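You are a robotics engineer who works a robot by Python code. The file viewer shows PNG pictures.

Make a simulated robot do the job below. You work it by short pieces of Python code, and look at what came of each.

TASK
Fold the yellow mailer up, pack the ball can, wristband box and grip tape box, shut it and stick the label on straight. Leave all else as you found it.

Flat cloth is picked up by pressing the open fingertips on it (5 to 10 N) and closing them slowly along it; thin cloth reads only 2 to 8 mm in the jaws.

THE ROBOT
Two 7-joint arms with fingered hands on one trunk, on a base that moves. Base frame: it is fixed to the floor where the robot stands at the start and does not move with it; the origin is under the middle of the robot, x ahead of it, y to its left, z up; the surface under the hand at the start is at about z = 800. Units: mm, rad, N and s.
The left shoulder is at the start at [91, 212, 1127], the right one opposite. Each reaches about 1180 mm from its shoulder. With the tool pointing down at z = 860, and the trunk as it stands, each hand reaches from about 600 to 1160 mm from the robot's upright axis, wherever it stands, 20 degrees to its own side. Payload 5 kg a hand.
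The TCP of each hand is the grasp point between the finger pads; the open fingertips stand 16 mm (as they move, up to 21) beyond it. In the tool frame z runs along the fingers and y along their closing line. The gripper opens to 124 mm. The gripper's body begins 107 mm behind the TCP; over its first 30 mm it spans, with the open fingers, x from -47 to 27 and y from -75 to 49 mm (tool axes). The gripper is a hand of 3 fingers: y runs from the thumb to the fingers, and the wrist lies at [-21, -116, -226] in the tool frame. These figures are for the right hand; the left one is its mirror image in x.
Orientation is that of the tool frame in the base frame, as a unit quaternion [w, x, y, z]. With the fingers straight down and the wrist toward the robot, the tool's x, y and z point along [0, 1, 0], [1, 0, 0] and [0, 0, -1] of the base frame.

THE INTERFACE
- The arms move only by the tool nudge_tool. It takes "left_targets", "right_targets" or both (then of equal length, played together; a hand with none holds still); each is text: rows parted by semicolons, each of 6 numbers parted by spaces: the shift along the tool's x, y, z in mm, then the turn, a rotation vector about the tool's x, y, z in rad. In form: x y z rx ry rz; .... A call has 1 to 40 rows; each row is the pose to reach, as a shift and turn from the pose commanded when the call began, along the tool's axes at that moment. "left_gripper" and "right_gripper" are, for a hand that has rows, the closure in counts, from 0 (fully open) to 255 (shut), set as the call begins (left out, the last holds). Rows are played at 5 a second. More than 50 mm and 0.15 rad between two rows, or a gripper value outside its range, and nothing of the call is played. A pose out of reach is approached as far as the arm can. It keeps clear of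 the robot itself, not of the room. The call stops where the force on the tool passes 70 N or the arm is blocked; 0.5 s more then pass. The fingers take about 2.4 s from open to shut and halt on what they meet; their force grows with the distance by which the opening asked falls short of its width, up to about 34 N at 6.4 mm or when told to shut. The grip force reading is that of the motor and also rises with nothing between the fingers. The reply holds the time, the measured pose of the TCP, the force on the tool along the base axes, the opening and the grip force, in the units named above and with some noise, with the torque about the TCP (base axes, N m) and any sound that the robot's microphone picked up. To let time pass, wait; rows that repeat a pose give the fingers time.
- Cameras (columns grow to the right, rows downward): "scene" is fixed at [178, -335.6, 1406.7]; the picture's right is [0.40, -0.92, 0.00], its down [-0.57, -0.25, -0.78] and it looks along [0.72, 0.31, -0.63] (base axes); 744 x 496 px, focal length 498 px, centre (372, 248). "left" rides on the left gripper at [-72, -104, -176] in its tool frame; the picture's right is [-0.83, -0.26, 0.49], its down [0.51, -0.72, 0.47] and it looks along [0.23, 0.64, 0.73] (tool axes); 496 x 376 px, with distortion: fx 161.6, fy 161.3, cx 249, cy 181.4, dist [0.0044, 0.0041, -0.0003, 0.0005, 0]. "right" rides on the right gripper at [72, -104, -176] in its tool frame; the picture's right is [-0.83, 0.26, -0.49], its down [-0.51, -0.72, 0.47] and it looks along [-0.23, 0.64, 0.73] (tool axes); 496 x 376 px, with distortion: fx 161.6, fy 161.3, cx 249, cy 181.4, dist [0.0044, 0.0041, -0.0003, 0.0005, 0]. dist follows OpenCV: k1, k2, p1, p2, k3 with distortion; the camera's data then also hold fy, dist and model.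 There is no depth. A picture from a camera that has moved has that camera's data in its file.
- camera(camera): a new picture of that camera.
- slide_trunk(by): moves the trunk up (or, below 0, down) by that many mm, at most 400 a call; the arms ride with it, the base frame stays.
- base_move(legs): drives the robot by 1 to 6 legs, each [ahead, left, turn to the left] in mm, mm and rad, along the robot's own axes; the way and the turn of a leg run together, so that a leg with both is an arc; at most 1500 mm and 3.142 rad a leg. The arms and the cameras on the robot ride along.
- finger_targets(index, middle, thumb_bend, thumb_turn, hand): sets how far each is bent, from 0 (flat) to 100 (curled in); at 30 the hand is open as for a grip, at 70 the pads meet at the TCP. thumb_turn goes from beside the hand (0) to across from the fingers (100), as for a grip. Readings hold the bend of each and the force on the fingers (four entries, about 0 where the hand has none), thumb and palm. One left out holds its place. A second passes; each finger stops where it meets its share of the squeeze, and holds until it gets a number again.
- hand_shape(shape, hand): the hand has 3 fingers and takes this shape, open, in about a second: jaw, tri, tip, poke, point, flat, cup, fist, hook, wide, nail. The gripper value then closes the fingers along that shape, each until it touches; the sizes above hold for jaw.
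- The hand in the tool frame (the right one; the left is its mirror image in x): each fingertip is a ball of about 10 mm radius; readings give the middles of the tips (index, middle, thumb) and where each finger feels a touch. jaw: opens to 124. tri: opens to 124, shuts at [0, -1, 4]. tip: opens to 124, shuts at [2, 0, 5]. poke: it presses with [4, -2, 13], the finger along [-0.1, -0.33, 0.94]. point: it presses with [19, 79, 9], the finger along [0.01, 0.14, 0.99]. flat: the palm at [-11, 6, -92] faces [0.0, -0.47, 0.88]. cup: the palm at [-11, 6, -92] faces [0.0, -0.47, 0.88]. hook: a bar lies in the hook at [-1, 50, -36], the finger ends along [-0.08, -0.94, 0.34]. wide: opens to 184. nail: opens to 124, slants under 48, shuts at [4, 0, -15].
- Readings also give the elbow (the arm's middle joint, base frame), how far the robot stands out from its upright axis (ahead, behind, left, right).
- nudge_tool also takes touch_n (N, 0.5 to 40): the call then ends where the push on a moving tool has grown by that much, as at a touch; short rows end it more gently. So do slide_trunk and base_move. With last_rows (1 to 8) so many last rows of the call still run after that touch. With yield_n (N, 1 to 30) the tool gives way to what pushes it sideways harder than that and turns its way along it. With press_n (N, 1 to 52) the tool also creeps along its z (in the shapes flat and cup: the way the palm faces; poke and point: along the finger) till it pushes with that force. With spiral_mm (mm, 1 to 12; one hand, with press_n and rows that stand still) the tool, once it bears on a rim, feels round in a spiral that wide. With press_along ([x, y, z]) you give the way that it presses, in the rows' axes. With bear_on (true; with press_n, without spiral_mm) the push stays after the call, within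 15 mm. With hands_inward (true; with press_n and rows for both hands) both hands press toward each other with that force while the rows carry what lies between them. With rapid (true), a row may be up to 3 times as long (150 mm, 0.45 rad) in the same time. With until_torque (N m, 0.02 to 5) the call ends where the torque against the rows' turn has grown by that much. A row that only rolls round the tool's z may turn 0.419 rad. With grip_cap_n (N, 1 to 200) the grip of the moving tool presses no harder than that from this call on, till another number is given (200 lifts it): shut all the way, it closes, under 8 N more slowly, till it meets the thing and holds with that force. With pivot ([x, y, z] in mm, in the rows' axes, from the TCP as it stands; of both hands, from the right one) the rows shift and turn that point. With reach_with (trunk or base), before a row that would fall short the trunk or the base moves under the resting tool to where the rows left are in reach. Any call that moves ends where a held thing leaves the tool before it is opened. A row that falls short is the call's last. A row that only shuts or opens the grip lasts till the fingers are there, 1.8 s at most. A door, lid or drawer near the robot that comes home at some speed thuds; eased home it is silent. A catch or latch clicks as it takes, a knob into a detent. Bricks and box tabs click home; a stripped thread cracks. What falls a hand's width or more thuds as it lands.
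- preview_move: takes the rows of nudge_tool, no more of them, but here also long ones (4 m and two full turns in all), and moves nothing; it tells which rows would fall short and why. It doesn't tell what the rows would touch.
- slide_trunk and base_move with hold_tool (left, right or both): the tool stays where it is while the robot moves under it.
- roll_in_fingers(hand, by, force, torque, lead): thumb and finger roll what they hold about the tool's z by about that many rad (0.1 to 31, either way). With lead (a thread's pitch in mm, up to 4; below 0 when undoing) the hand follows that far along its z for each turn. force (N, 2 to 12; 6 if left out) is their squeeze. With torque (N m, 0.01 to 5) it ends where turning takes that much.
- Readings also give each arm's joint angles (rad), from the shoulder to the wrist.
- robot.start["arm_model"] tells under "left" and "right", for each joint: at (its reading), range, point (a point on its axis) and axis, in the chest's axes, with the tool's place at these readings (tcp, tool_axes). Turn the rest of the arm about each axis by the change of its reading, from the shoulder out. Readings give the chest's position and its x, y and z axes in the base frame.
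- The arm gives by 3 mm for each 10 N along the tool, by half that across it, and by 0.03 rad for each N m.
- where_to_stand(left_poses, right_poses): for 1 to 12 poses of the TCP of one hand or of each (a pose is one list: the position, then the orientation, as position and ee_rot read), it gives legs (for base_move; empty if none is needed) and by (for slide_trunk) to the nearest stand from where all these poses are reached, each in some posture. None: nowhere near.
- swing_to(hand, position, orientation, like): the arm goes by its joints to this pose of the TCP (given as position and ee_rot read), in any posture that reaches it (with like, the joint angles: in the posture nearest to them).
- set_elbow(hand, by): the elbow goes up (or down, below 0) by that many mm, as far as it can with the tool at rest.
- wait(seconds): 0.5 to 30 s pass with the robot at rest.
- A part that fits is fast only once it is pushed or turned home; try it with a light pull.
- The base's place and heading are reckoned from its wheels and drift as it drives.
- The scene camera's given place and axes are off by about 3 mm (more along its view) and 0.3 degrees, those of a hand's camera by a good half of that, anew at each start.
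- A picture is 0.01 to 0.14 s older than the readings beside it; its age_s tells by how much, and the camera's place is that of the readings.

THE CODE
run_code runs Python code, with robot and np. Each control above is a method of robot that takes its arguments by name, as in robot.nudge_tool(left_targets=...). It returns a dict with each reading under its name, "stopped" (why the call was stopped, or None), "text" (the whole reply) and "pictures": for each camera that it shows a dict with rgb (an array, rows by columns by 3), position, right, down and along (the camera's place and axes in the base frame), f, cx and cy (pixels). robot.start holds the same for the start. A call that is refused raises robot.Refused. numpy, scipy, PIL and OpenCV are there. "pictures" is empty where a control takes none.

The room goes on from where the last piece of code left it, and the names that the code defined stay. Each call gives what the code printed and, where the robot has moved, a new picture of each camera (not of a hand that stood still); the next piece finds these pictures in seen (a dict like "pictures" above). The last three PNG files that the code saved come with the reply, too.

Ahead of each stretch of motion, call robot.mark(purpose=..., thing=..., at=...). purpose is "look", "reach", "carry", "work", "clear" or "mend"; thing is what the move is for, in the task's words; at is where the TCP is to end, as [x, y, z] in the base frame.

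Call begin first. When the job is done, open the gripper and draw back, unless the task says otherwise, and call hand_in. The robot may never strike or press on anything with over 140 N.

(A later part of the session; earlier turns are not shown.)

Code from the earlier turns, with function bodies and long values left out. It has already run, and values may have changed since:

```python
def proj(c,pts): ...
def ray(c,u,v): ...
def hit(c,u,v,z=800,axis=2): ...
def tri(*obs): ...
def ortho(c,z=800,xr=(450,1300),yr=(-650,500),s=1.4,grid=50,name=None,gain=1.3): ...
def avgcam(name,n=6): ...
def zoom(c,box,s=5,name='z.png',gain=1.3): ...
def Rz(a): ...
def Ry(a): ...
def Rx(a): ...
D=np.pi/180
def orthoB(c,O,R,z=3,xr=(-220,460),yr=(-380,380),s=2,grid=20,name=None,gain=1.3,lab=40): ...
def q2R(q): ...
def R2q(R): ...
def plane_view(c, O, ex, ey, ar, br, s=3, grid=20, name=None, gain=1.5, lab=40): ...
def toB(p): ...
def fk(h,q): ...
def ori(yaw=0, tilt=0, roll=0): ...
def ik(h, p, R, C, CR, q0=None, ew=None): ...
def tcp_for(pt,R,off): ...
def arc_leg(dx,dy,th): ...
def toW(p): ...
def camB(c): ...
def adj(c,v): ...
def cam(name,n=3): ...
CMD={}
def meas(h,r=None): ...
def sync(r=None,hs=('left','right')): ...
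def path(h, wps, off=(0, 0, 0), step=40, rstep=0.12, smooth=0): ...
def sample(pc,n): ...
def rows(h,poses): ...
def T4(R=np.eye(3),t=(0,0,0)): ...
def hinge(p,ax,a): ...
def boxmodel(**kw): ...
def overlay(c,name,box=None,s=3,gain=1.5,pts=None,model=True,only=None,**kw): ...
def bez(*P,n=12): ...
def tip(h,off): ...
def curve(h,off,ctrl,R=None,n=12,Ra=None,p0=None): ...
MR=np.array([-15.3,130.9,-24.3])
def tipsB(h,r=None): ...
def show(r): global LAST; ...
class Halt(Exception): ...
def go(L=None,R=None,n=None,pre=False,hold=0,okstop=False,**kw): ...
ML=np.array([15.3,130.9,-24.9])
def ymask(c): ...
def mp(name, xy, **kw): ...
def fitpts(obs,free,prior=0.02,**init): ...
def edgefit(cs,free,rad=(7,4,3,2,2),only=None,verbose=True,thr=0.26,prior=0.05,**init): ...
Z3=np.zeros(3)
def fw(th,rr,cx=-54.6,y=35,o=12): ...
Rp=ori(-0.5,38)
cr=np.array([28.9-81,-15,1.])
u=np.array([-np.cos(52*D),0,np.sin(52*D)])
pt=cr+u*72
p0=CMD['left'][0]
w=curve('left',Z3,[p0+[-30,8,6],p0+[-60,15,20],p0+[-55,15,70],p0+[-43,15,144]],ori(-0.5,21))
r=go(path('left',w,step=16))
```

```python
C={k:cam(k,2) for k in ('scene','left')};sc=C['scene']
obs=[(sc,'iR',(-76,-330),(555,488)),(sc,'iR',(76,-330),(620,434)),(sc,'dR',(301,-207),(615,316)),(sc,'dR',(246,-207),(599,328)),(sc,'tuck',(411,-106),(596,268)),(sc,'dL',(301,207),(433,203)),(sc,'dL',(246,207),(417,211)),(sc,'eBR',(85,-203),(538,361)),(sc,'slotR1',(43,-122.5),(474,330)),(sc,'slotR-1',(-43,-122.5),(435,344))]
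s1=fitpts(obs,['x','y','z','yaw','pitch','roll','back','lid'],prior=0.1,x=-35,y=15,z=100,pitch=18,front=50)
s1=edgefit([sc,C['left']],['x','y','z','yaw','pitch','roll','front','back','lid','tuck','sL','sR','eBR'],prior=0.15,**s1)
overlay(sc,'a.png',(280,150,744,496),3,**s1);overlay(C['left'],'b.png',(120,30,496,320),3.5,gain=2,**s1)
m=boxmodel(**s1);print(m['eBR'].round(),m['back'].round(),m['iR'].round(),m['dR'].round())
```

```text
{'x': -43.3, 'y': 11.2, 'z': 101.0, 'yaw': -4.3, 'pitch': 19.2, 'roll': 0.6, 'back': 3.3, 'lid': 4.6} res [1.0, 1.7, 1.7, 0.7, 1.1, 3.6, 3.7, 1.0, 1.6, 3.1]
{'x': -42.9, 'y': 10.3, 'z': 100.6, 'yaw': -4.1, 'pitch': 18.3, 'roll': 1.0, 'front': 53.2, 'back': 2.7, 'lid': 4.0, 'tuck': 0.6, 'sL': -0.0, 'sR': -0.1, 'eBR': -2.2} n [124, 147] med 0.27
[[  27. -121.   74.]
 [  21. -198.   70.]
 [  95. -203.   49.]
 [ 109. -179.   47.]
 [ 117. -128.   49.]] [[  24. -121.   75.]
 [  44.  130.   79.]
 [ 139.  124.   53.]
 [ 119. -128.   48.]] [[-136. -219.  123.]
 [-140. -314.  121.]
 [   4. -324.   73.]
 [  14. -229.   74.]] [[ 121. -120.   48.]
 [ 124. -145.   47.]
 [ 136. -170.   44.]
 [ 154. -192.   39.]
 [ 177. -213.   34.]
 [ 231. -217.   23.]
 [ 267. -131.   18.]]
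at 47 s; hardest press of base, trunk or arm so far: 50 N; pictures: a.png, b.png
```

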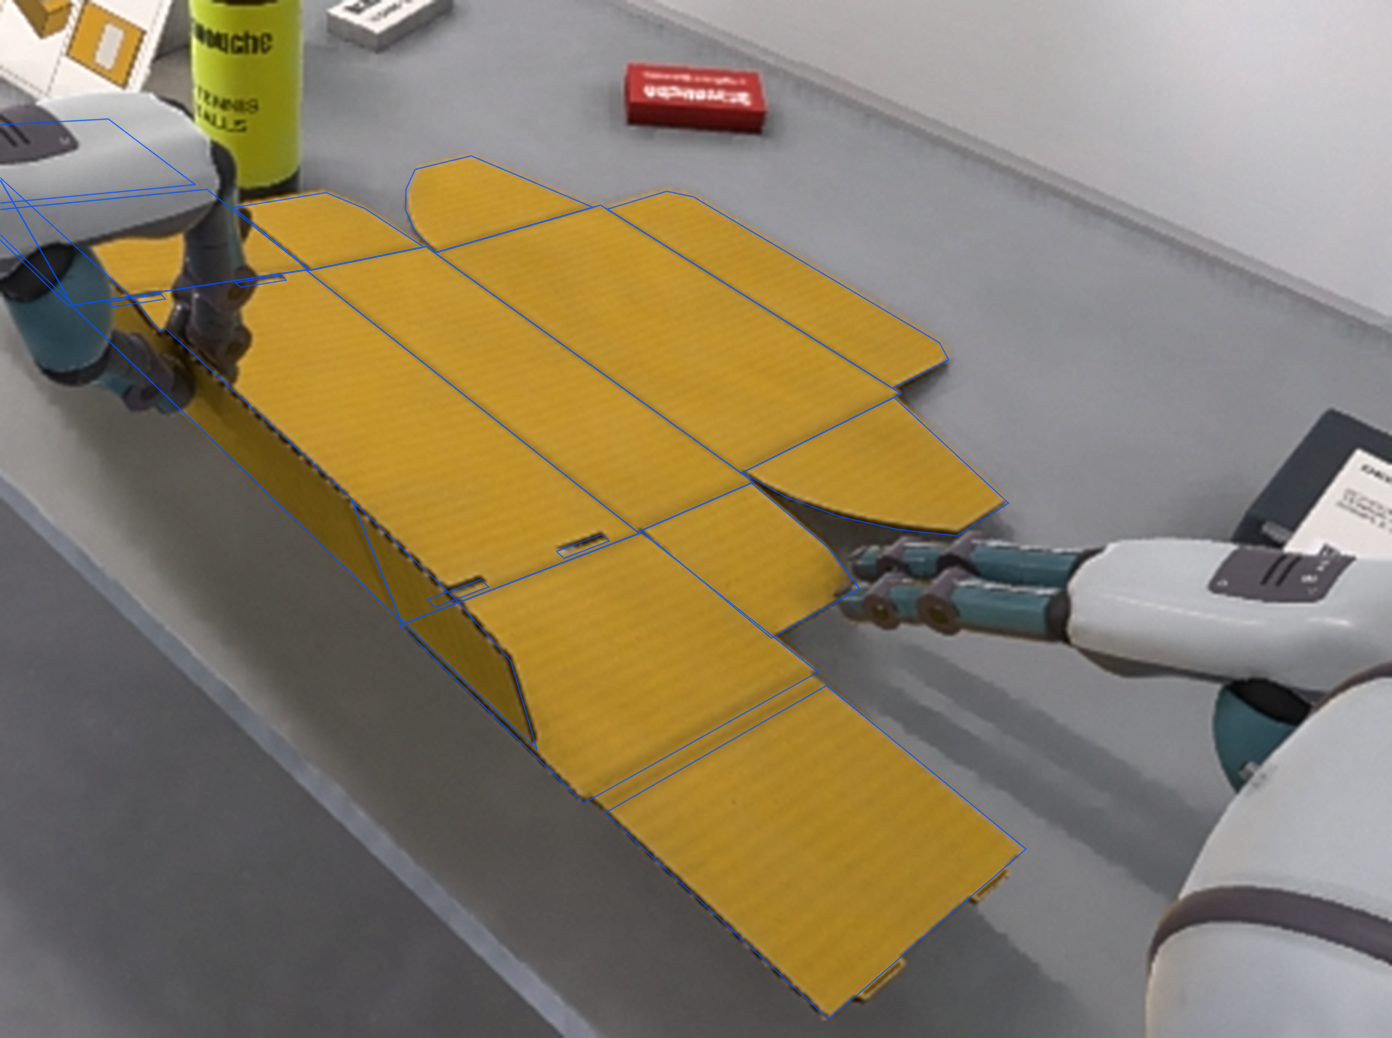

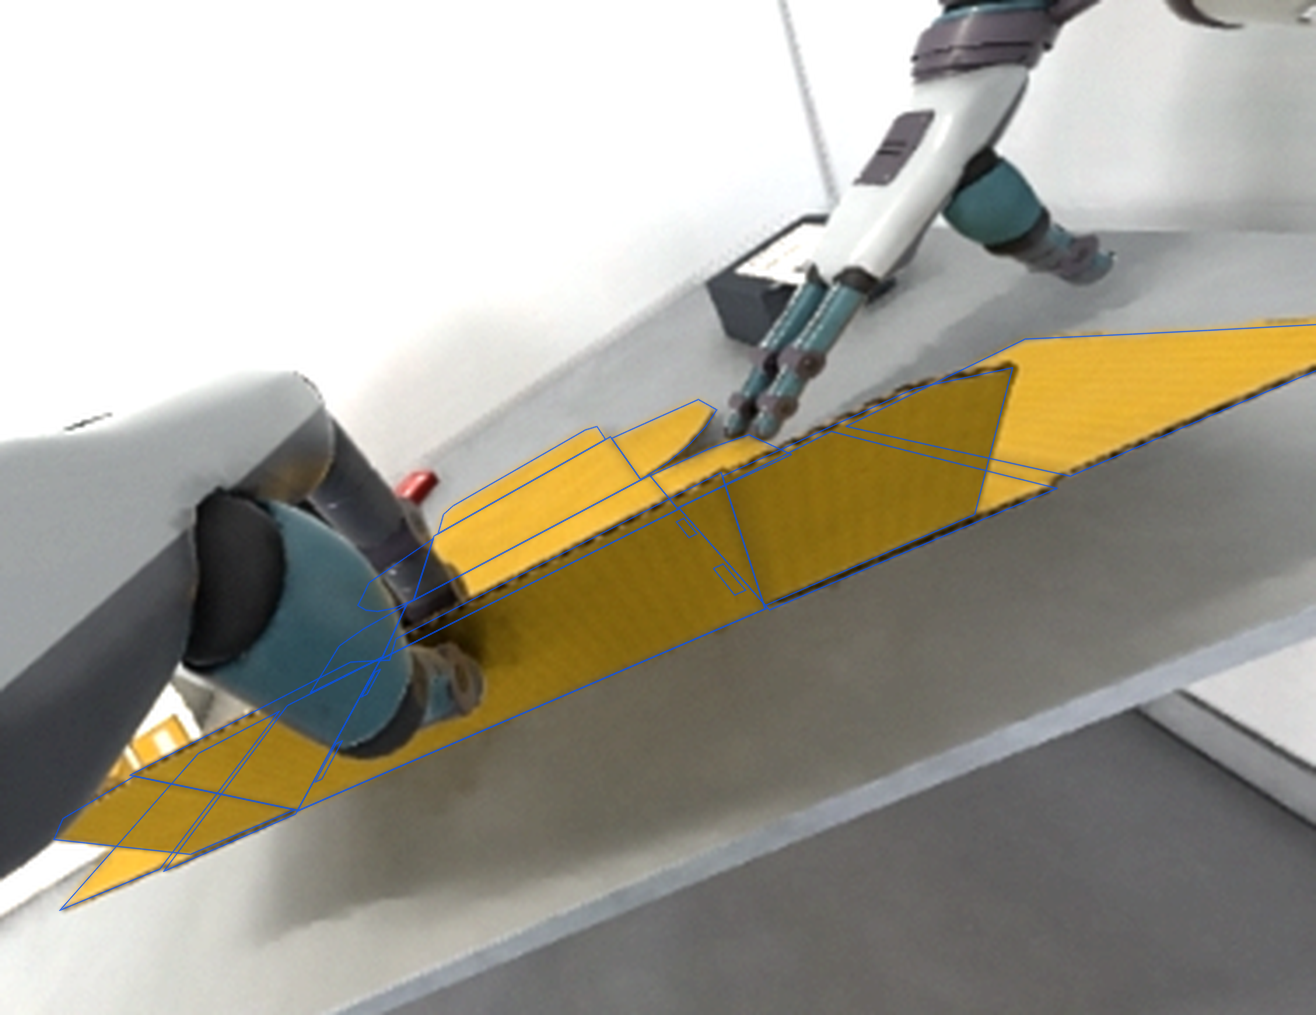

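```python
MR=np.array([-14.9,130.1,-23.3]);IR=np.array([16.6,119.1,-29.2])
p0=CMD['left'][0]
wl=[(p0+[8,0,36],ori(3.5,17))]
wr=curve('right',MR,[(108,-224,45),(105,-222,16),(105,-205,15)],ori(88,-4))
robot.mark(purpose='reach',thing='yellow mailer',at=toW(np.array([105,-88,15])-ori(88,-4)@MR).tolist())
r=go(path('left',wl,step=10),path('right',wr,MR,step=12))
r=go(R=path('right',[((105,-86,15),None)],MR,step=14))
```

```text
t=49.5 stop=None
 left: B[-133.4    0.   238.1] F[ 0.7 -0.4 -0.5] gap 0.0 g 19.9 elb[-391.  261.   61.] ff[12.9, 5.2, 0.0, 0.0, 18.1, 0.0] tips[[-128, -7, 235], [-126, 17, 237], [-144, 0, 232]]
 right: B[  84.2 -336.4    1.8] F[ 0.3 -0.3  0.6] gap 201.4 g 0.1 elb[-338. -413.  196.] ff[0.0, 0.0, 0.0, 0.0, 0.1, 0.0] tips[[72, -215, 21], [104, -205, 14], [77, -430, 19]]
   left_touch [[-6.0, -2.8, 3.9], [17.1, 0.8, 3.6], [0.1, -5.1, 2.8]]
t=52.2 stop=None
 left: B[-133.3    0.   238.1] F[0.9 0.7 0.3] gap 0.0 g 20.2 elb[-391.  261.   61.] ff[14.9, 2.6, 0.0, 0.1, 17.4, 0.1] tips[[-126, -7, 235], [-128, 16, 236], [-145, 0, 231]]
 right: B[  84.9 -215.9   -2.9] F[ 0.2 -0.4  0. ] gap 201.4 g 1.1 elb[-330. -372.  166.] ff[0.0, 0.8, 0.0, 0.0, 0.0, 0.1] tips[[73, -94, 16], [105, -84, 9], [78, -310, 14]]
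   left_touch [[-7.9, -2.4, 5.3], [16.0, -1.6, 2.7], [0.0, -4.8, 3.5]]
   right_touch [None, [-15.9, 53.8, -101.6], None]
  off by right [-0.6  0.9 -3.7]
at 52 s; hardest press of base, trunk or arm so far: 50 N; pictures: scene, right, left
```

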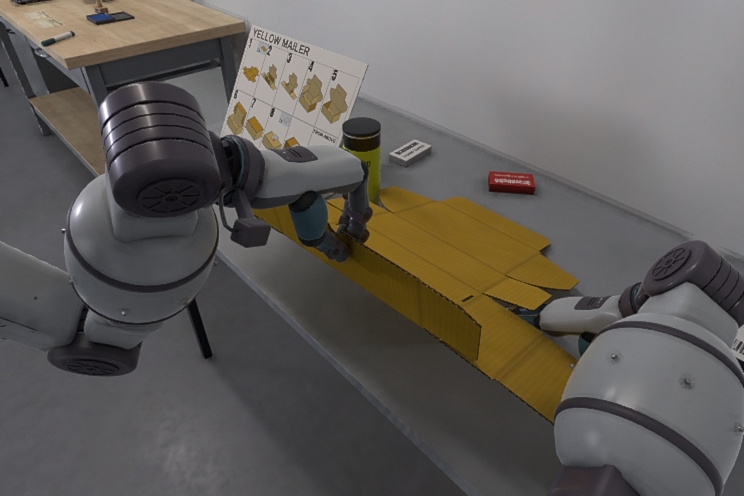

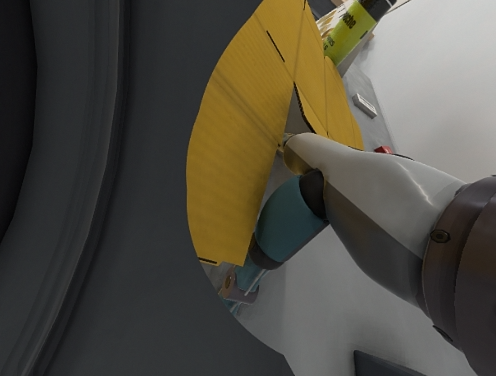

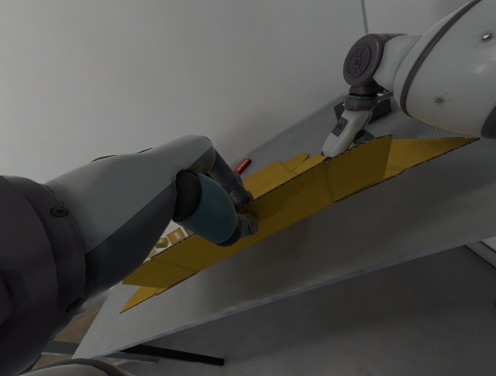

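```python
p0=CMD['left'][0]
wl=curve('left',Z3,[(-158,0,170),(-172,0,110),(-174,0,54)],ori(3.5,44))
robot.mark(purpose='carry',thing='yellow mailer',at=toW(wl[-1][0]).tolist())
r=go(path('left',wl,step=18),path('right',[(tip('right',MR)+[0,0,3],None)],MR))
C={k:cam(k,2) for k in ('scene','left')};sc=C['scene']
```

```text
t=54.9 stop=None
 left: B[-176.9   -1.5   54.6] F[-1.1  2.4  2. ] gap 0.0 g 20.2 elb[-559.  413.   29.] ff[14.3, 4.6, 0.1, 0.0, 18.2, 0.0] tips[[-173, -12, 53], [-174, 15, 54], [-183, -4, 45]]
 right: B[  84.4 -217.     1.7] F[ 0.9 -0.7 -1. ] gap 200.4 g 0.6 elb[-327. -369.  168.] ff[0.9, 0.0, 0.1, 0.0, 0.3, 0.0] tips[[72, -95, 21], [104, -85, 14], [76, -310, 18]]
   left_touch [[-11.1, -1.6, 4.9], [14.9, -4.4, 3.8], [-1.5, -6.1, 2.2]]
   right_touch [[17.7, 56.1, -97.0], None, None]
  off by left [-2.9 -1.5  0.6]
at 55 s; hardest press of base, trunk or arm so far: 50 N; pictures: scene, right, left
```

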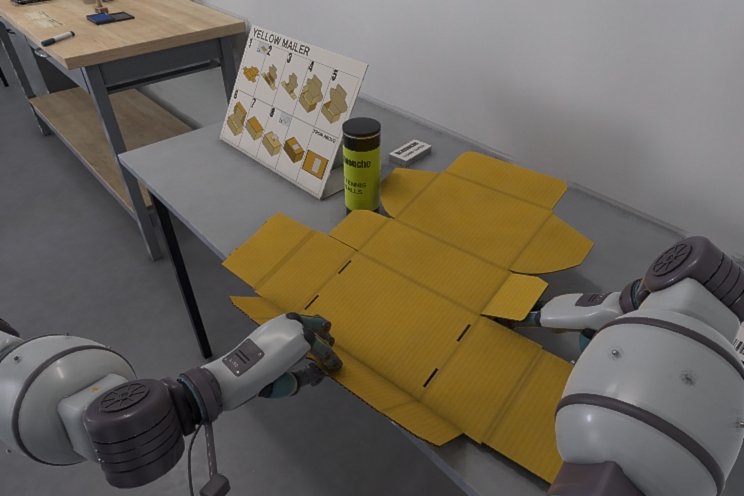

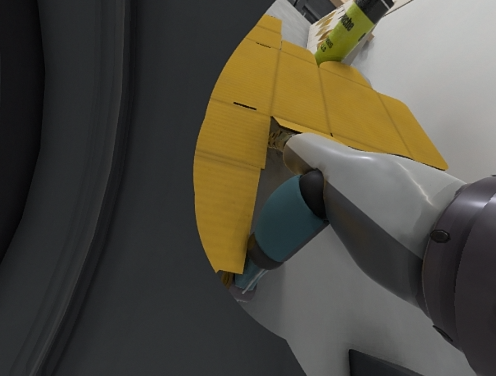

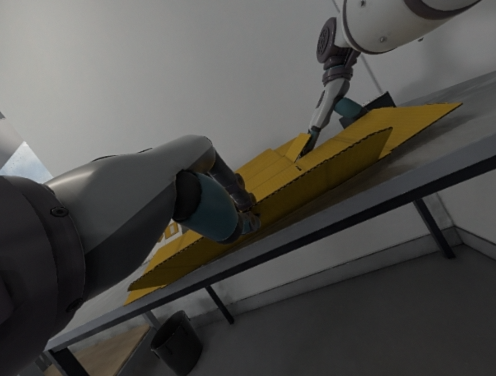

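```python
obs=[(sc,'iL',(-76,330),(223,264)),(sc,'iL',(76,330),(275,213)),(sc,'dR',(301,-207),(593,243)),(sc,'dR',(246,-207),(583,264)),(sc,'tuck',(411,-106),(566,184)),(sc,'dL',(301,207),(397,168)),(sc,'dL',(246,207),(381,172)),(sc,'slotR1',(43,-122.5),(464,332)),(sc,'slotR-1',(-43,-122.5),(431,378)),(sc,'slotL1',(43,122.5),(344,267)),(sc,'slotL-1',(-43,122.5),(312,302)),(sc,'eBR',(162,-203),(548,284)),(sc,'eFR',(-162,-203),(440,446))]
s1=fitpts(obs,['x','y','z','yaw','pitch','roll','back','lid','eBR','front'],prior=0.1,x=-45,y=15,z=30,pitch=-22,front=60,eBR=20)
s1=edgefit([sc,C['left']],['x','y','z','yaw','pitch','roll','front','back','lid','tuck','sL','sR','eBR'],prior=0.15,**s1)
overlay(sc,'a.png',(200,130,744,496),2.6,**s1)
m=boxmodel(**s1);print(m['eBR'].round(),m['base'].round(),m['iL'].round())
robot.mark(purpose='clear',thing='yellow mailer',at=toW(CMD['left'][0]).tolist())
r=go(path('left',[(CMD['left'][0],None)]),left_gripper=195)
```

```text
{'x': -45.8, 'y': 31.6, 'z': 26.7, 'yaw': 7.5, 'pitch': -16.1, 'roll': -1.1, 'back': 0.7, 'lid': -5.3, 'eBR': 27.6, 'front': 54.7} res [1.0, 4.2, 2.1, 2.8, 0.4, 2.3, 8.7, 1.1, 0.1, 0.7, 0.5, 0.8, 0.1]
{'x': -47.3, 'y': 30.2, 'z': 26.3, 'yaw': 7.6, 'pitch': -15.7, 'roll': -1.4, 'front': 53.4, 'back': -0.9, 'lid': -2.6, 'tuck': 1.5, 'sL': 1.9, 'sR': 3.0, 'eBR': 26.9} n [132, 115] med 0.39
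[[  49.  -84.   54.]
 [  49. -152.   89.]
 [ 123. -143.  109.]
 [ 135. -119.  101.]
 [ 139.  -72.   78.]] [[-109. -106.    9.]
 [-141.  146.    3.]
 [  14.  166.   47.]
 [  46.  -85.   53.]] [[-153.  253.    5.]
 [-163.  348.    6.]
 [ -18.  367.   48.]
 [  -2.  273.   48.]]
t=56.5 stop=None
 left: B[-176.3   -1.8   54.1] F[-0.6 -0.4 -0.2] gap 31.7 g 0.1 elb[-558.  413.   30.] ff[0.0, 0.1, 0.1, 0.0, 0.0, 0.0] tips[[-155, -8, 67], [-156, 15, 67], [-193, -3, 34]]
 right: B[  84.5 -217.     1.6] F[ 0.7  0.1 -0.8] gap 203.0 g 0.7 elb[-327. -369.  168.] ff[0.1, 0.6, 0.0, 0.0, 0.0, 0.1] tips[[72, -95, 21], [104, -85, 14], [64, -314, 21]]
   left_mean force [-0.39, 0.7, 0.67]
   right_mean force [-0.02, -0.7, -0.79]
   right_touch [None, [-14.8, 77.3, -85.8], None]
at 57 s; hardest press of base, trunk or arm so far: 50 N; pictures: scene, left, a.png
```

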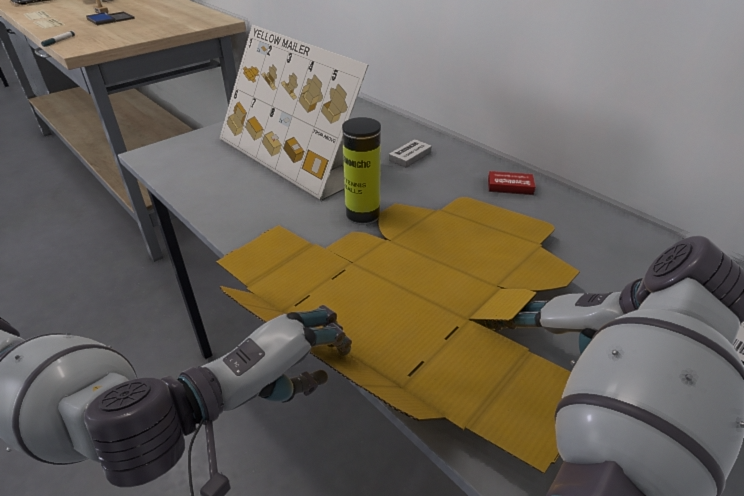

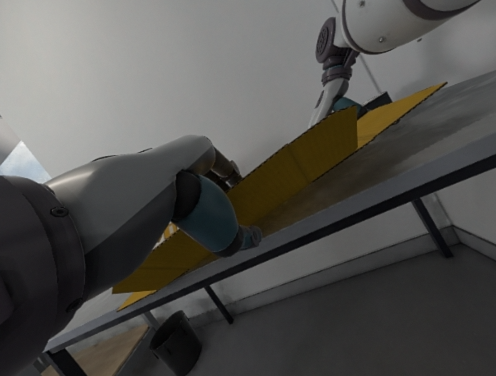

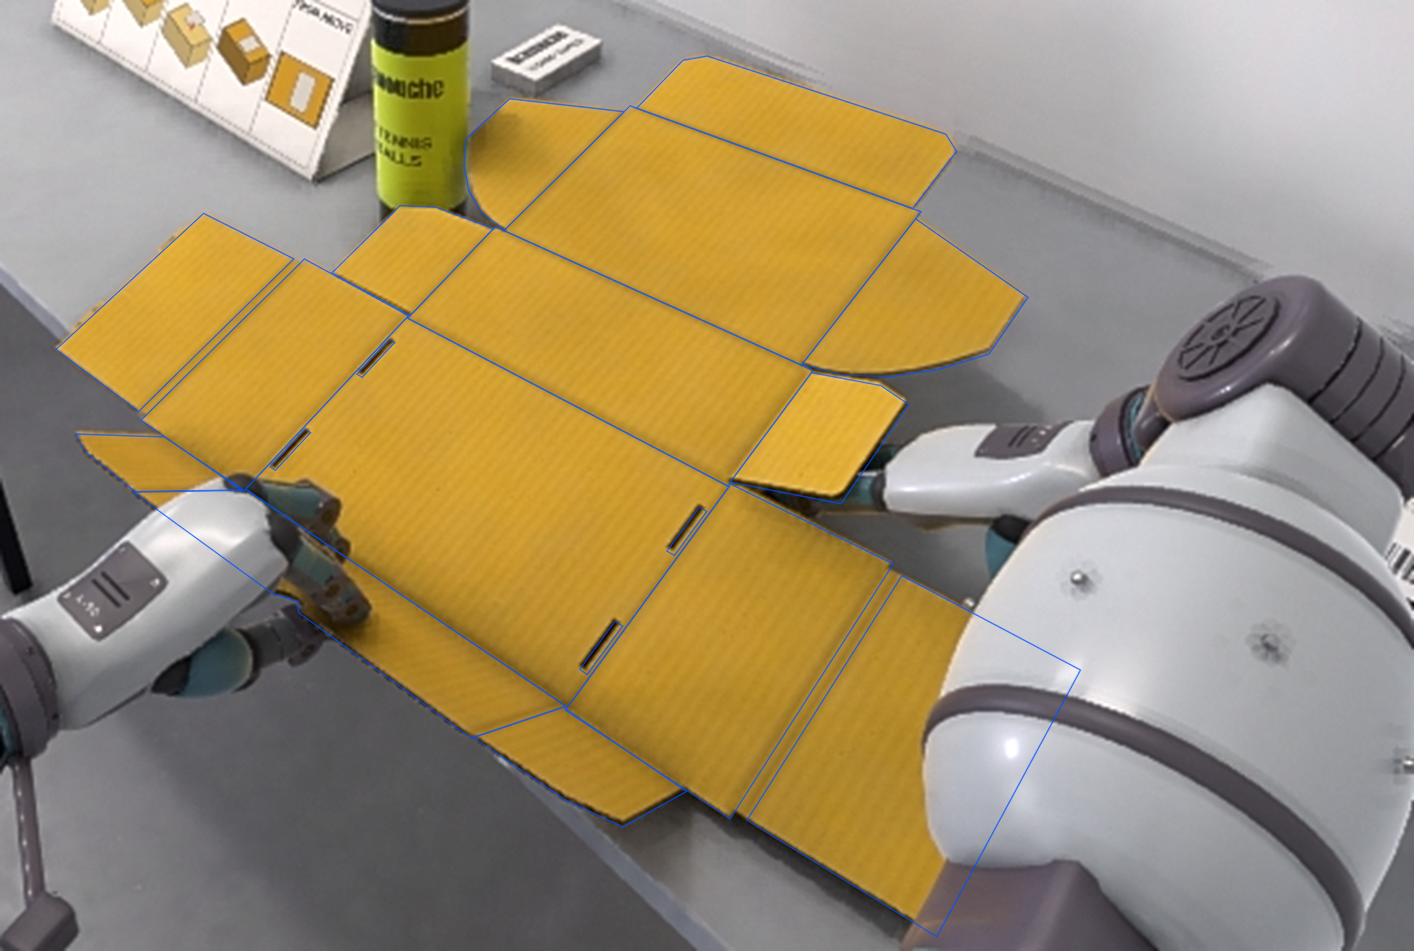

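```python
C={k:cam(k,2) for k in ('scene','left','right')};sc=C['scene']
obs=[(sc,'iL',(-76,330),(218,260)),(sc,'iL',(76,330),(277,224)),(sc,'dR',(301,-207),(580,272)),(sc,'dR',(246,-207),(566,286)),(sc,'tuck',(411,-106),(554,225)),(sc,'dL',(301,207),(394,204)),(sc,'dL',(246,207),(379,214)),(sc,'slotR1',(43,-122.5),(451,332)),(sc,'slotR-1',(-43,-122.5),(416,369)),(sc,'slotL1',(43,122.5),(339,274)),(sc,'slotL-1',(-43,122.5),(302,300)),(sc,'eBR',(162,-203),(536,291)),(sc,'iR',(-76,-330),(542,471))]
s1=fitpts(obs,['x','y','z','yaw','pitch','roll','back','lid','eBR','sL','sR'],prior=0.15,x=-45,y=35,z=20,pitch=-8,roll=-4,yaw=8,front=53,eBR=25)
s1=edgefit([sc,C['left']],['x','y','z','yaw','pitch','roll','front','back','lid','tuck','sL','sR','eBR'],prior=0.15,**s1)
overlay(sc,'a.png',(200,130,744,496),2.6,**s1);overlay(C['right'],'b.png',(150,0,496,330),3.5,**s1)
m=boxmodel(**s1);print('ear',m['eBR'].round(),'base',m['base'].round(),'back',m['back'].round(),m['tuck'].round())
```

```text
{'x': -54.7, 'y': 47.8, 'z': 22.7, 'yaw': 5.6, 'pitch': -2.0, 'roll': -6.3, 'back': -3.6, 'lid': 0.7, 'eBR': 28.7, 'sL': 4.6, 'sR': 1.4} res [1.0, 2.1, 1.4, 0.5, 0.5, 1.5, 0.1, 0.5, 0.8, 0.5, 0.7, 0.2, 0.4]
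{'x': -56.9, 'y': 45.1, 'z': 22.3, 'yaw': 5.8, 'pitch': -2.3, 'roll': -6.3, 'front': 47.3, 'back': -3.1, 'lid': -0.3, 'tuck': -0.5, 'sL': 4.1, 'sR': 1.3, 'eBR': 25.4} n [144, 69] med 0.36
ear [[  39.  -71.   41.]
 [  46. -136.   82.]
 [ 123. -129.   81.]
 [ 133. -107.   67.]
 [ 132.  -62.   40.]] base [[-125.  -89.   35.]
 [-150.  163.    7.]
 [  11.  179.   14.]
 [  36.  -72.   41.]] back [[ 36. -71.  41.]
 [ 12. 178.  14.]
 [110. 187.  12.]
 [134. -62.  40.]] [[291. -33.  35.]
 [270. 189.  11.]
 [334. 195.   9.]
 [349. 182.  10.]
 [367. -12.  32.]
 [356. -27.  34.]]
at 57 s; hardest press of base, trunk or arm so far: 50 N; pictures: a.png, b.png
```

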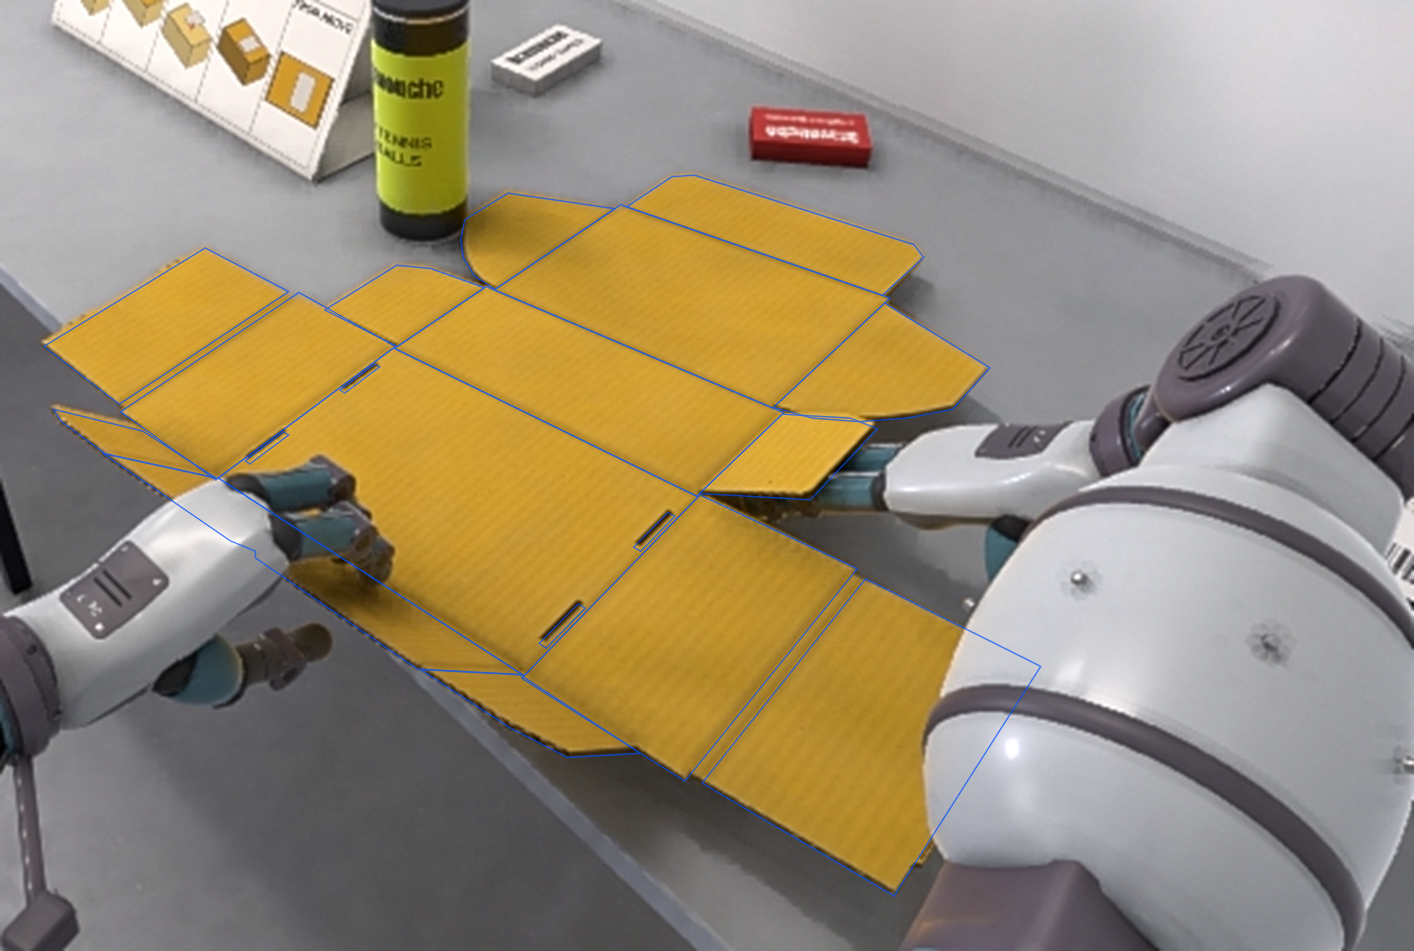

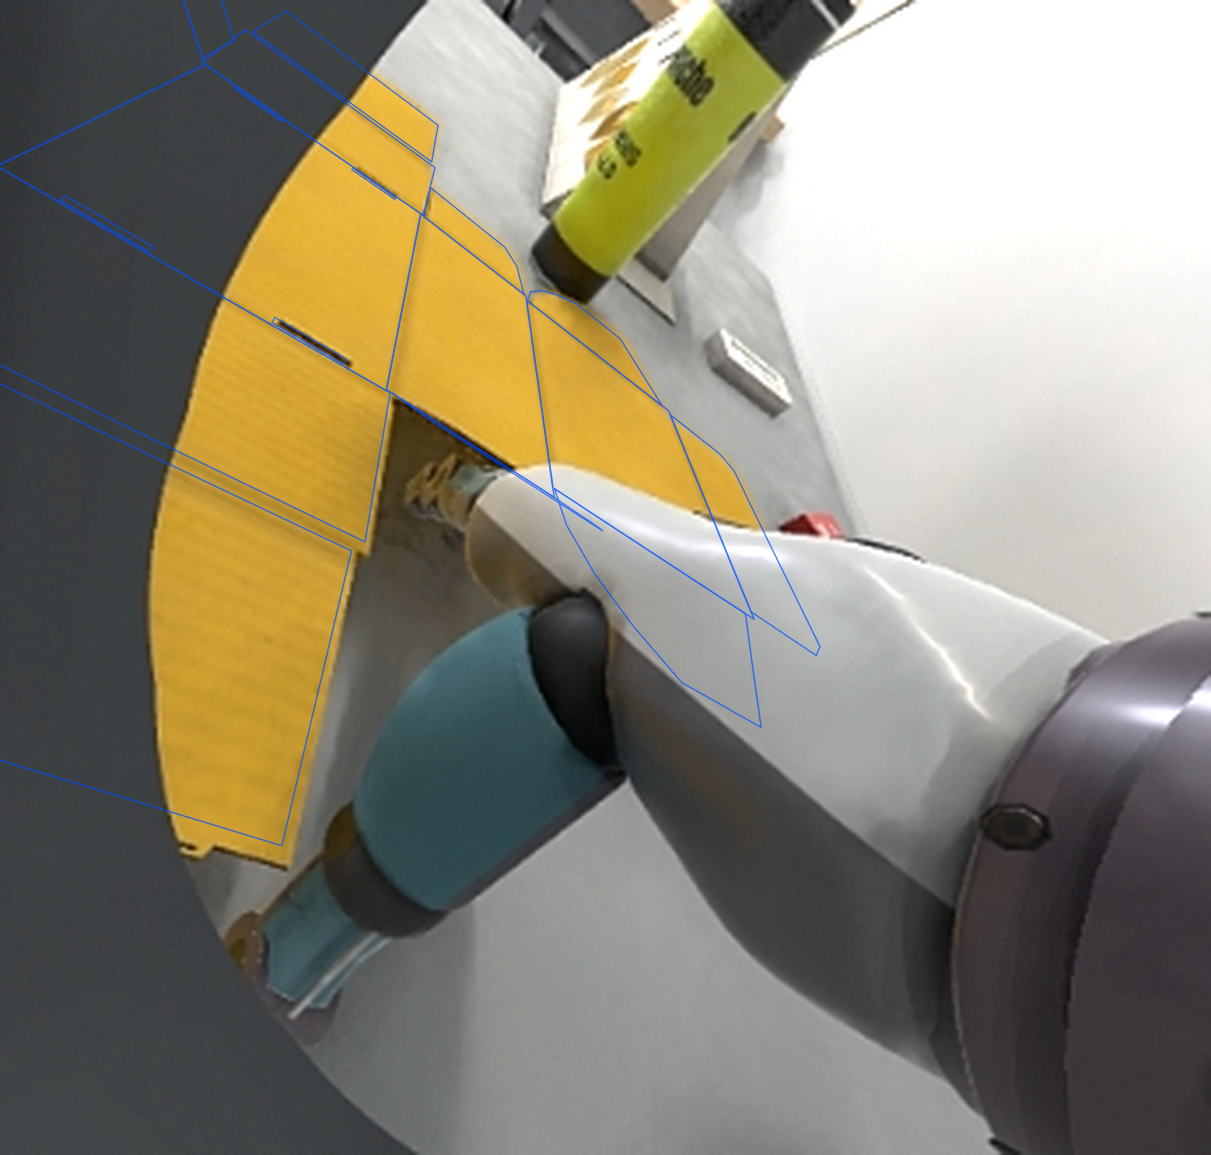

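```python
p0,Ra=CMD['left'];z=Ra[:,2]
wl=curve('left',Z3,[p0-z*70,p0-z*85+[0,15,25],(-215,130,135)],ori(-5,10))
robot.mark(purpose='mend',thing='yellow mailer',at=toW(np.array([-82,193,12])-ori(-3,-12)@ML).tolist())
r=go(path('left',wl,step=30))
r=robot.hand_shape(shape='flat',hand='left');show(r)
wl=curve('left',ML,[(-82,190,110),(-82,193,30)],ori(-3,-12))
r=go(path('left',wl,ML,step=25));print(r['left_fingertips'])
```

```text
7 left hand would fall short: row 4, 5, 6, 7 (row 4: joint 4 at its end (1 is at the shoulder); short by 17.0 mm and 0.052 rad; the last pose is in reach with the trunk moved by 50.0 mm; with reach_with the robot looks for a place from which the rows are in reach)
left fingertips at the last pose, as now bent (base frame): [[594.0, 15.0, 934.0], [605.0, 36.0, 934.0], [554.0, 47.0, 927.0]]
Traceback (most recent call last):
  File "code33", line 5, in <module>
    r=go(path('left',wl,step=30))
  File "code14", line 23, in go
    raise Halt('not in reach; nothing moved')
Halt: not in reach; nothing moved
at 57 s; hardest press of base, trunk or arm so far: 50 N; pictures: scene
```

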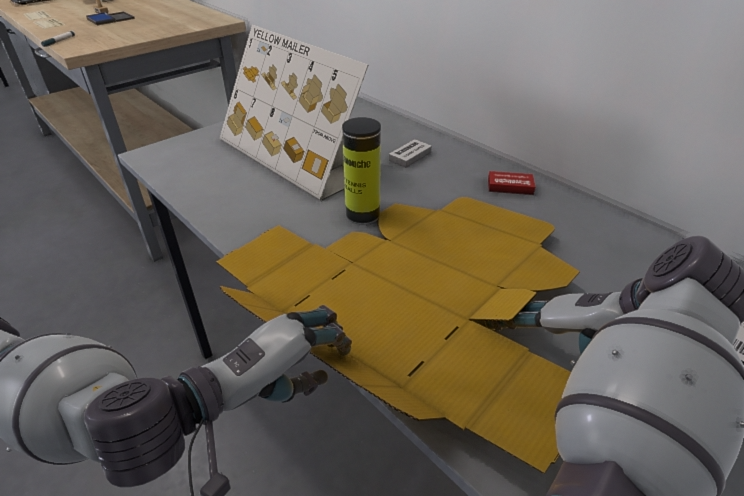

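```python
wl=curve('left',Z3,[p0-z*75,p0-z*85+[10,0,35],(-190,40,135),(-160,120,122)],ori(-5,10),n=16)
print([(p+R@np.array([0,-26,3])).round().tolist() for p,R in wl[:10]])
r=go(path('left',wl,step=30))
r=robot.hand_shape(shape='flat',hand='left');show(r)
wl=curve('left',ML,[(-65,185,110),(-80,193,70),(-82,193,30)],ori(-3,-12))
r=go(path('left',wl,ML,step=22));print(r['left_fingertips'])
```

```text
[[-203.0, -1.0, 48.0], [-213.0, -2.0, 61.0], [-221.0, -1.0, 73.0], [-227.0, -0.0, 84.0], [-230.0, 2.0, 93.0], [-232.0, 5.0, 101.0], [-231.0, 10.0, 108.0], [-230.0, 16.0, 113.0], [-227.0, 23.0, 116.0], [-223.0, 32.0, 119.0]]
t=58.5 stop=None
 left: B[-162.4  121.2  121.9] F[-0.2  0.5  0.7] gap 31.0 g 0.0 elb[-491.  468.   68.] ff[0.0, 0.1, 0.1, 0.1, 0.0, 0.2] tips[[-138, 111, 121], [-136, 135, 121], [-188, 124, 115]]
 right: B[  84.4 -217.4    1.6] F[ 0.4 -0.2 -0.2] gap 203.0 g 0.6 elb[-330. -369.  168.] ff[0.1, 0.5, 0.0, 0.0, 0.0, 0.0] tips[[72, -96, 21], [104, -85, 14], [64, -314, 21]]
   right_touch [None, [-14.7, 78.6, -83.8], None]
t=59.4 stop=None
 left: B[-162.1  121.4  121.9] F[0.6 2.1 0.3] gap 119.0 g 0.0 elb[-492.  468.   67.] ff[0.0, 0.0, 0.0, 0.0, 0.1, 0.0] tips[[-57, 96, 167], [-39, 125, 164], [-113, 58, 189]]
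 right: B[  84.6 -216.9    1.6] F[ 0.3 -1.2 -0.6] gap 203.0 g 0.4 elb[-330. -369.  168.] ff[0.1, 0.7, 0.0, 0.0, 0.0, 0.1] tips[[72, -95, 20], [104, -85, 14], [64, -314, 21]]
   right_touch [None, [-14.5, 78.5, -83.8], None]
t=61.6 stop=None
 left: B[-217.4  186.7   31.9] F[-0.9  0.8  0.6] gap 0.0 g 0.2 elb[-546.  509.   73.] ff[0.0, 0.0, 0.0, 0.0, 0.0, 0.0] tips[[-101, 165, 33], [-83, 194, 28], [-142, 128, 74]]
 right: B[  84.6 -216.9    1.7] F[ 0.9 -0.3 -0.2] gap 203.0 g 0.7 elb[-330. -369.  168.] ff[0.1, 0.6, 0.0, 0.1, 0.0, 0.0] tips[[72, -95, 20], [104, -85, 14], [64, -314, 21]]
   right_touch [None, [-14.4, 80.0, -83.0], None]
[[-15.4, 115.0, -25.5], [14.7, 131.3, -24.0], [-53.8, 68.2, -57.5]]
at 62 s; hardest press of base, trunk or arm so far: 50 N; pictures: scene, left
```

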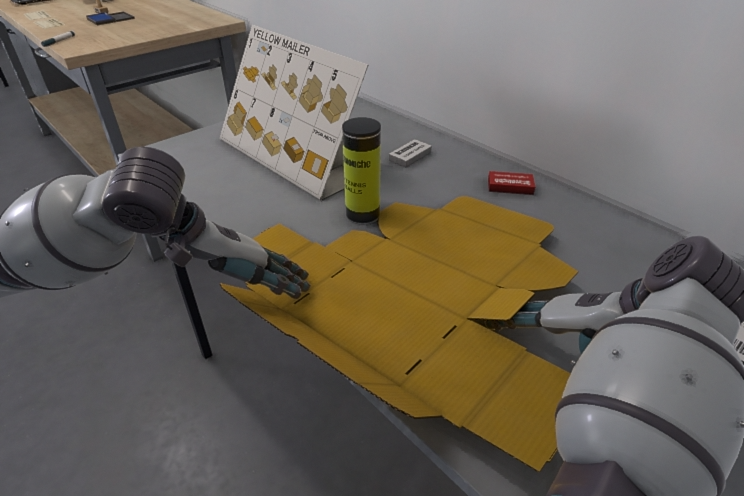

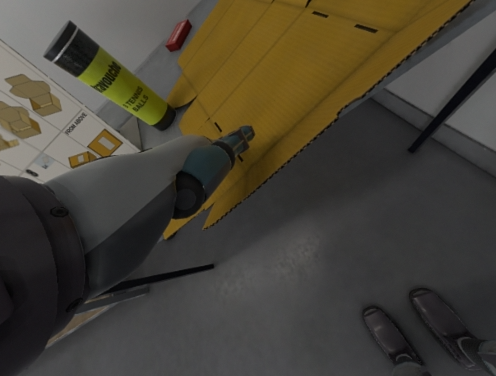

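```python
robot.mark(purpose='work',thing='yellow mailer',at=toW(np.array([-80,193,12])-ori(-3,-12)@ML).tolist())
r=go(path('left',[((-80,193,1),None)],ML,step=6))
p=tip('right',MR)
robot.mark(purpose='reach',thing='yellow mailer',at=toW(CMD['right'][0]+[4,52,0]).tolist())
r=go(R=path('right',[(p+[4,52,0],ori(91,-4))],MR,step=9))
```

```text
t=63.0 stop=None
 left: B[-215.9  185.3    6.4] F[-1.4  0.7  7.2] gap 0.0 g 0.0 elb[-564.  513.   73.] ff[0.5, 6.6, 0.0, 0.0, 0.0, 0.1] tips[[-100, 163, 12], [-79, 192, 9], [-141, 130, 51]]
 right: B[  83.9 -217.1    1.9] F[ 0.6 -1.4  0.1] gap 202.6 g 0.6 elb[-330. -369.  168.] ff[0.7, 0.5, 0.0, 0.1, 0.0, 0.1] tips[[72, -95, 21], [104, -85, 12], [63, -314, 21]]
   left_touch [[-17.0, 116.6, -16.8], [15.0, 134.7, -20.6], None]
   right_touch [[17.3, 89.4, -72.5], [-14.1, 124.2, -45.9], None]
  off by left [-2.1  0.6  2.5]
t=64.7 stop=None
 left: B[-215.3  187.     7.5] F[0.6 1.1 8.7] gap 0.0 g 0.0 elb[-561.  511.   77.] ff[0.0, 8.9, 0.1, 0.0, 0.0, 0.0] tips[[-97, 164, 16], [-81, 196, 10], [-141, 132, 52]]
 right: B[  97.3 -166.     1. ] F[ 1.5 -2.5 -0.3] gap 202.4 g 0.5 elb[-311. -338.  169.] ff[2.3, 0.1, 0.0, 0.0, 0.0, 0.1] tips[[80, -46, 22], [110, -33, 12], [82, -264, 20]]
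   left_touch [None, [16.8, 132.4, -17.2], None]
   right_touch [[17.3, 89.5, -73.1], None, None]
at 65 s; hardest press of base, trunk or arm so far: 50 N; pictures: scene, right, left
```

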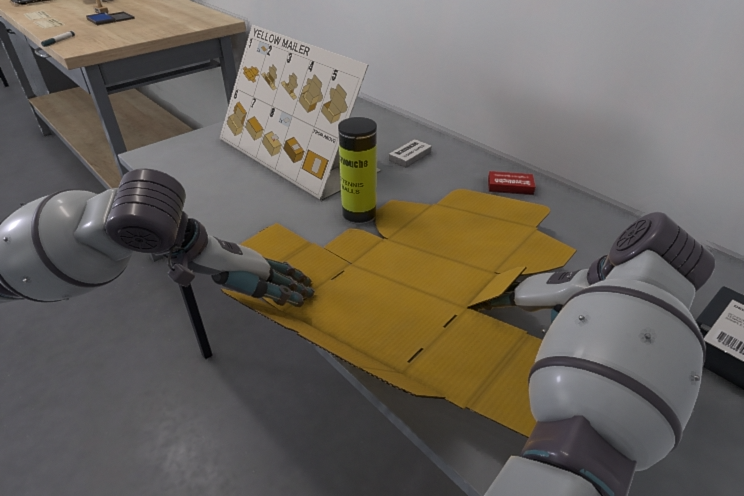

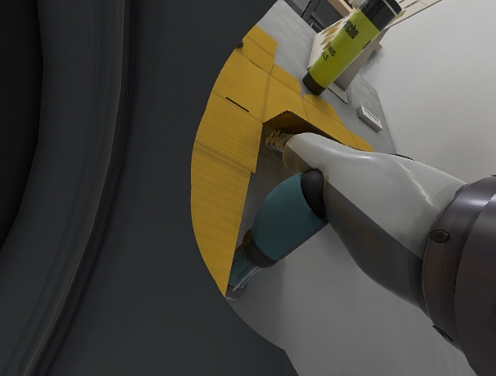

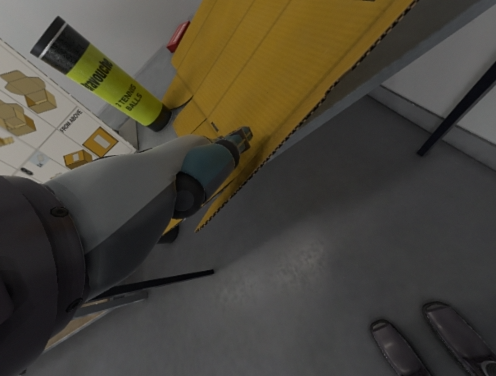

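```python
C={k:cam(k,2) for k in ('scene','left','right')};sc=C['scene']
obs=[(sc,'iL',(76,330),(276,223)),(sc,'dR',(301,-207),(576,250)),(sc,'dR',(246,-207),(564,264)),(sc,'tuck',(411,-106),(549,208)),(sc,'dL',(301,207),(391,200)),(sc,'slotR1',(43,-122.5),(450,321)),(sc,'slotR-1',(-43,-122.5),(415,355)),(sc,'slotL1',(43,122.5),(338,274)),(sc,'eBR',(85,-203),(503,290)),(sc,'back',(81,-126),(467,307)),(sc,'eBL',(162,203),(354,229))]
s1=fitpts(obs,['x','y','z','yaw','pitch','roll','back','lid','eBR','sL'],prior=0.15,**{**s1,'eBR':45})
s1=edgefit([sc,C['left']],['x','y','z','yaw','pitch','roll','front','back','lid','tuck','sL','sR','eBR'],prior=0.15,**s1)
overlay(sc,'a.png',(200,130,744,496),2.6,**s1);overlay(C['right'],'b.png',(150,0,496,330),3.5,**s1)
m=boxmodel(**s1);print('ear',m['eBR'].round(),'base',m['base'].round(),'back',m['back'].round(),m['dL'].round())
```

```text
{'x': -48.7, 'y': 54.8, 'z': 27.8, 'yaw': 7.2, 'pitch': -2.1, 'roll': -10.3, 'back': 0.3, 'lid': -1.2, 'eBR': 41.9, 'sL': 9.1} res [0.2, 1.5, 1.6, 0.3, 0.2, 1.0, 1.8, 1.3, 2.8, 0.6, 4.0]
{'x': -50.4, 'y': 52.9, 'z': 26.3, 'yaw': 7.1, 'pitch': -1.1, 'roll': -10.7, 'front': 46.5, 'back': 2.7, 'lid': -3.3, 'tuck': 1.8, 'sL': 11.2, 'sR': -0.5, 'eBR': 36.8} n [133, 53] med 0.49
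ear [[  48.  -60.   53.]
 [  52. -112.  110.]
 [ 128. -101.  115.]
 [ 139.  -83.   98.]
 [ 141.  -47.   60.]] base [[-116.  -81.   50.]
 [-146.  167.    3.]
 [  15.  187.    6.]
 [  45.  -61.   53.]] back [[ 45. -60.  53.]
 [ 15. 186.   6.]
 [113. 199.  13.]
 [143. -47.  60.]] [[115. 191.  14.]
 [117. 216.  10.]
 [128. 241.   6.]
 [145. 264.   2.]
 [169. 286.  -2.]
 [224. 293.  -1.]
 [264. 209.  16.]]
at 65 s; hardest press of base, trunk or arm so far: 50 N; pictures: a.png, b.png
```

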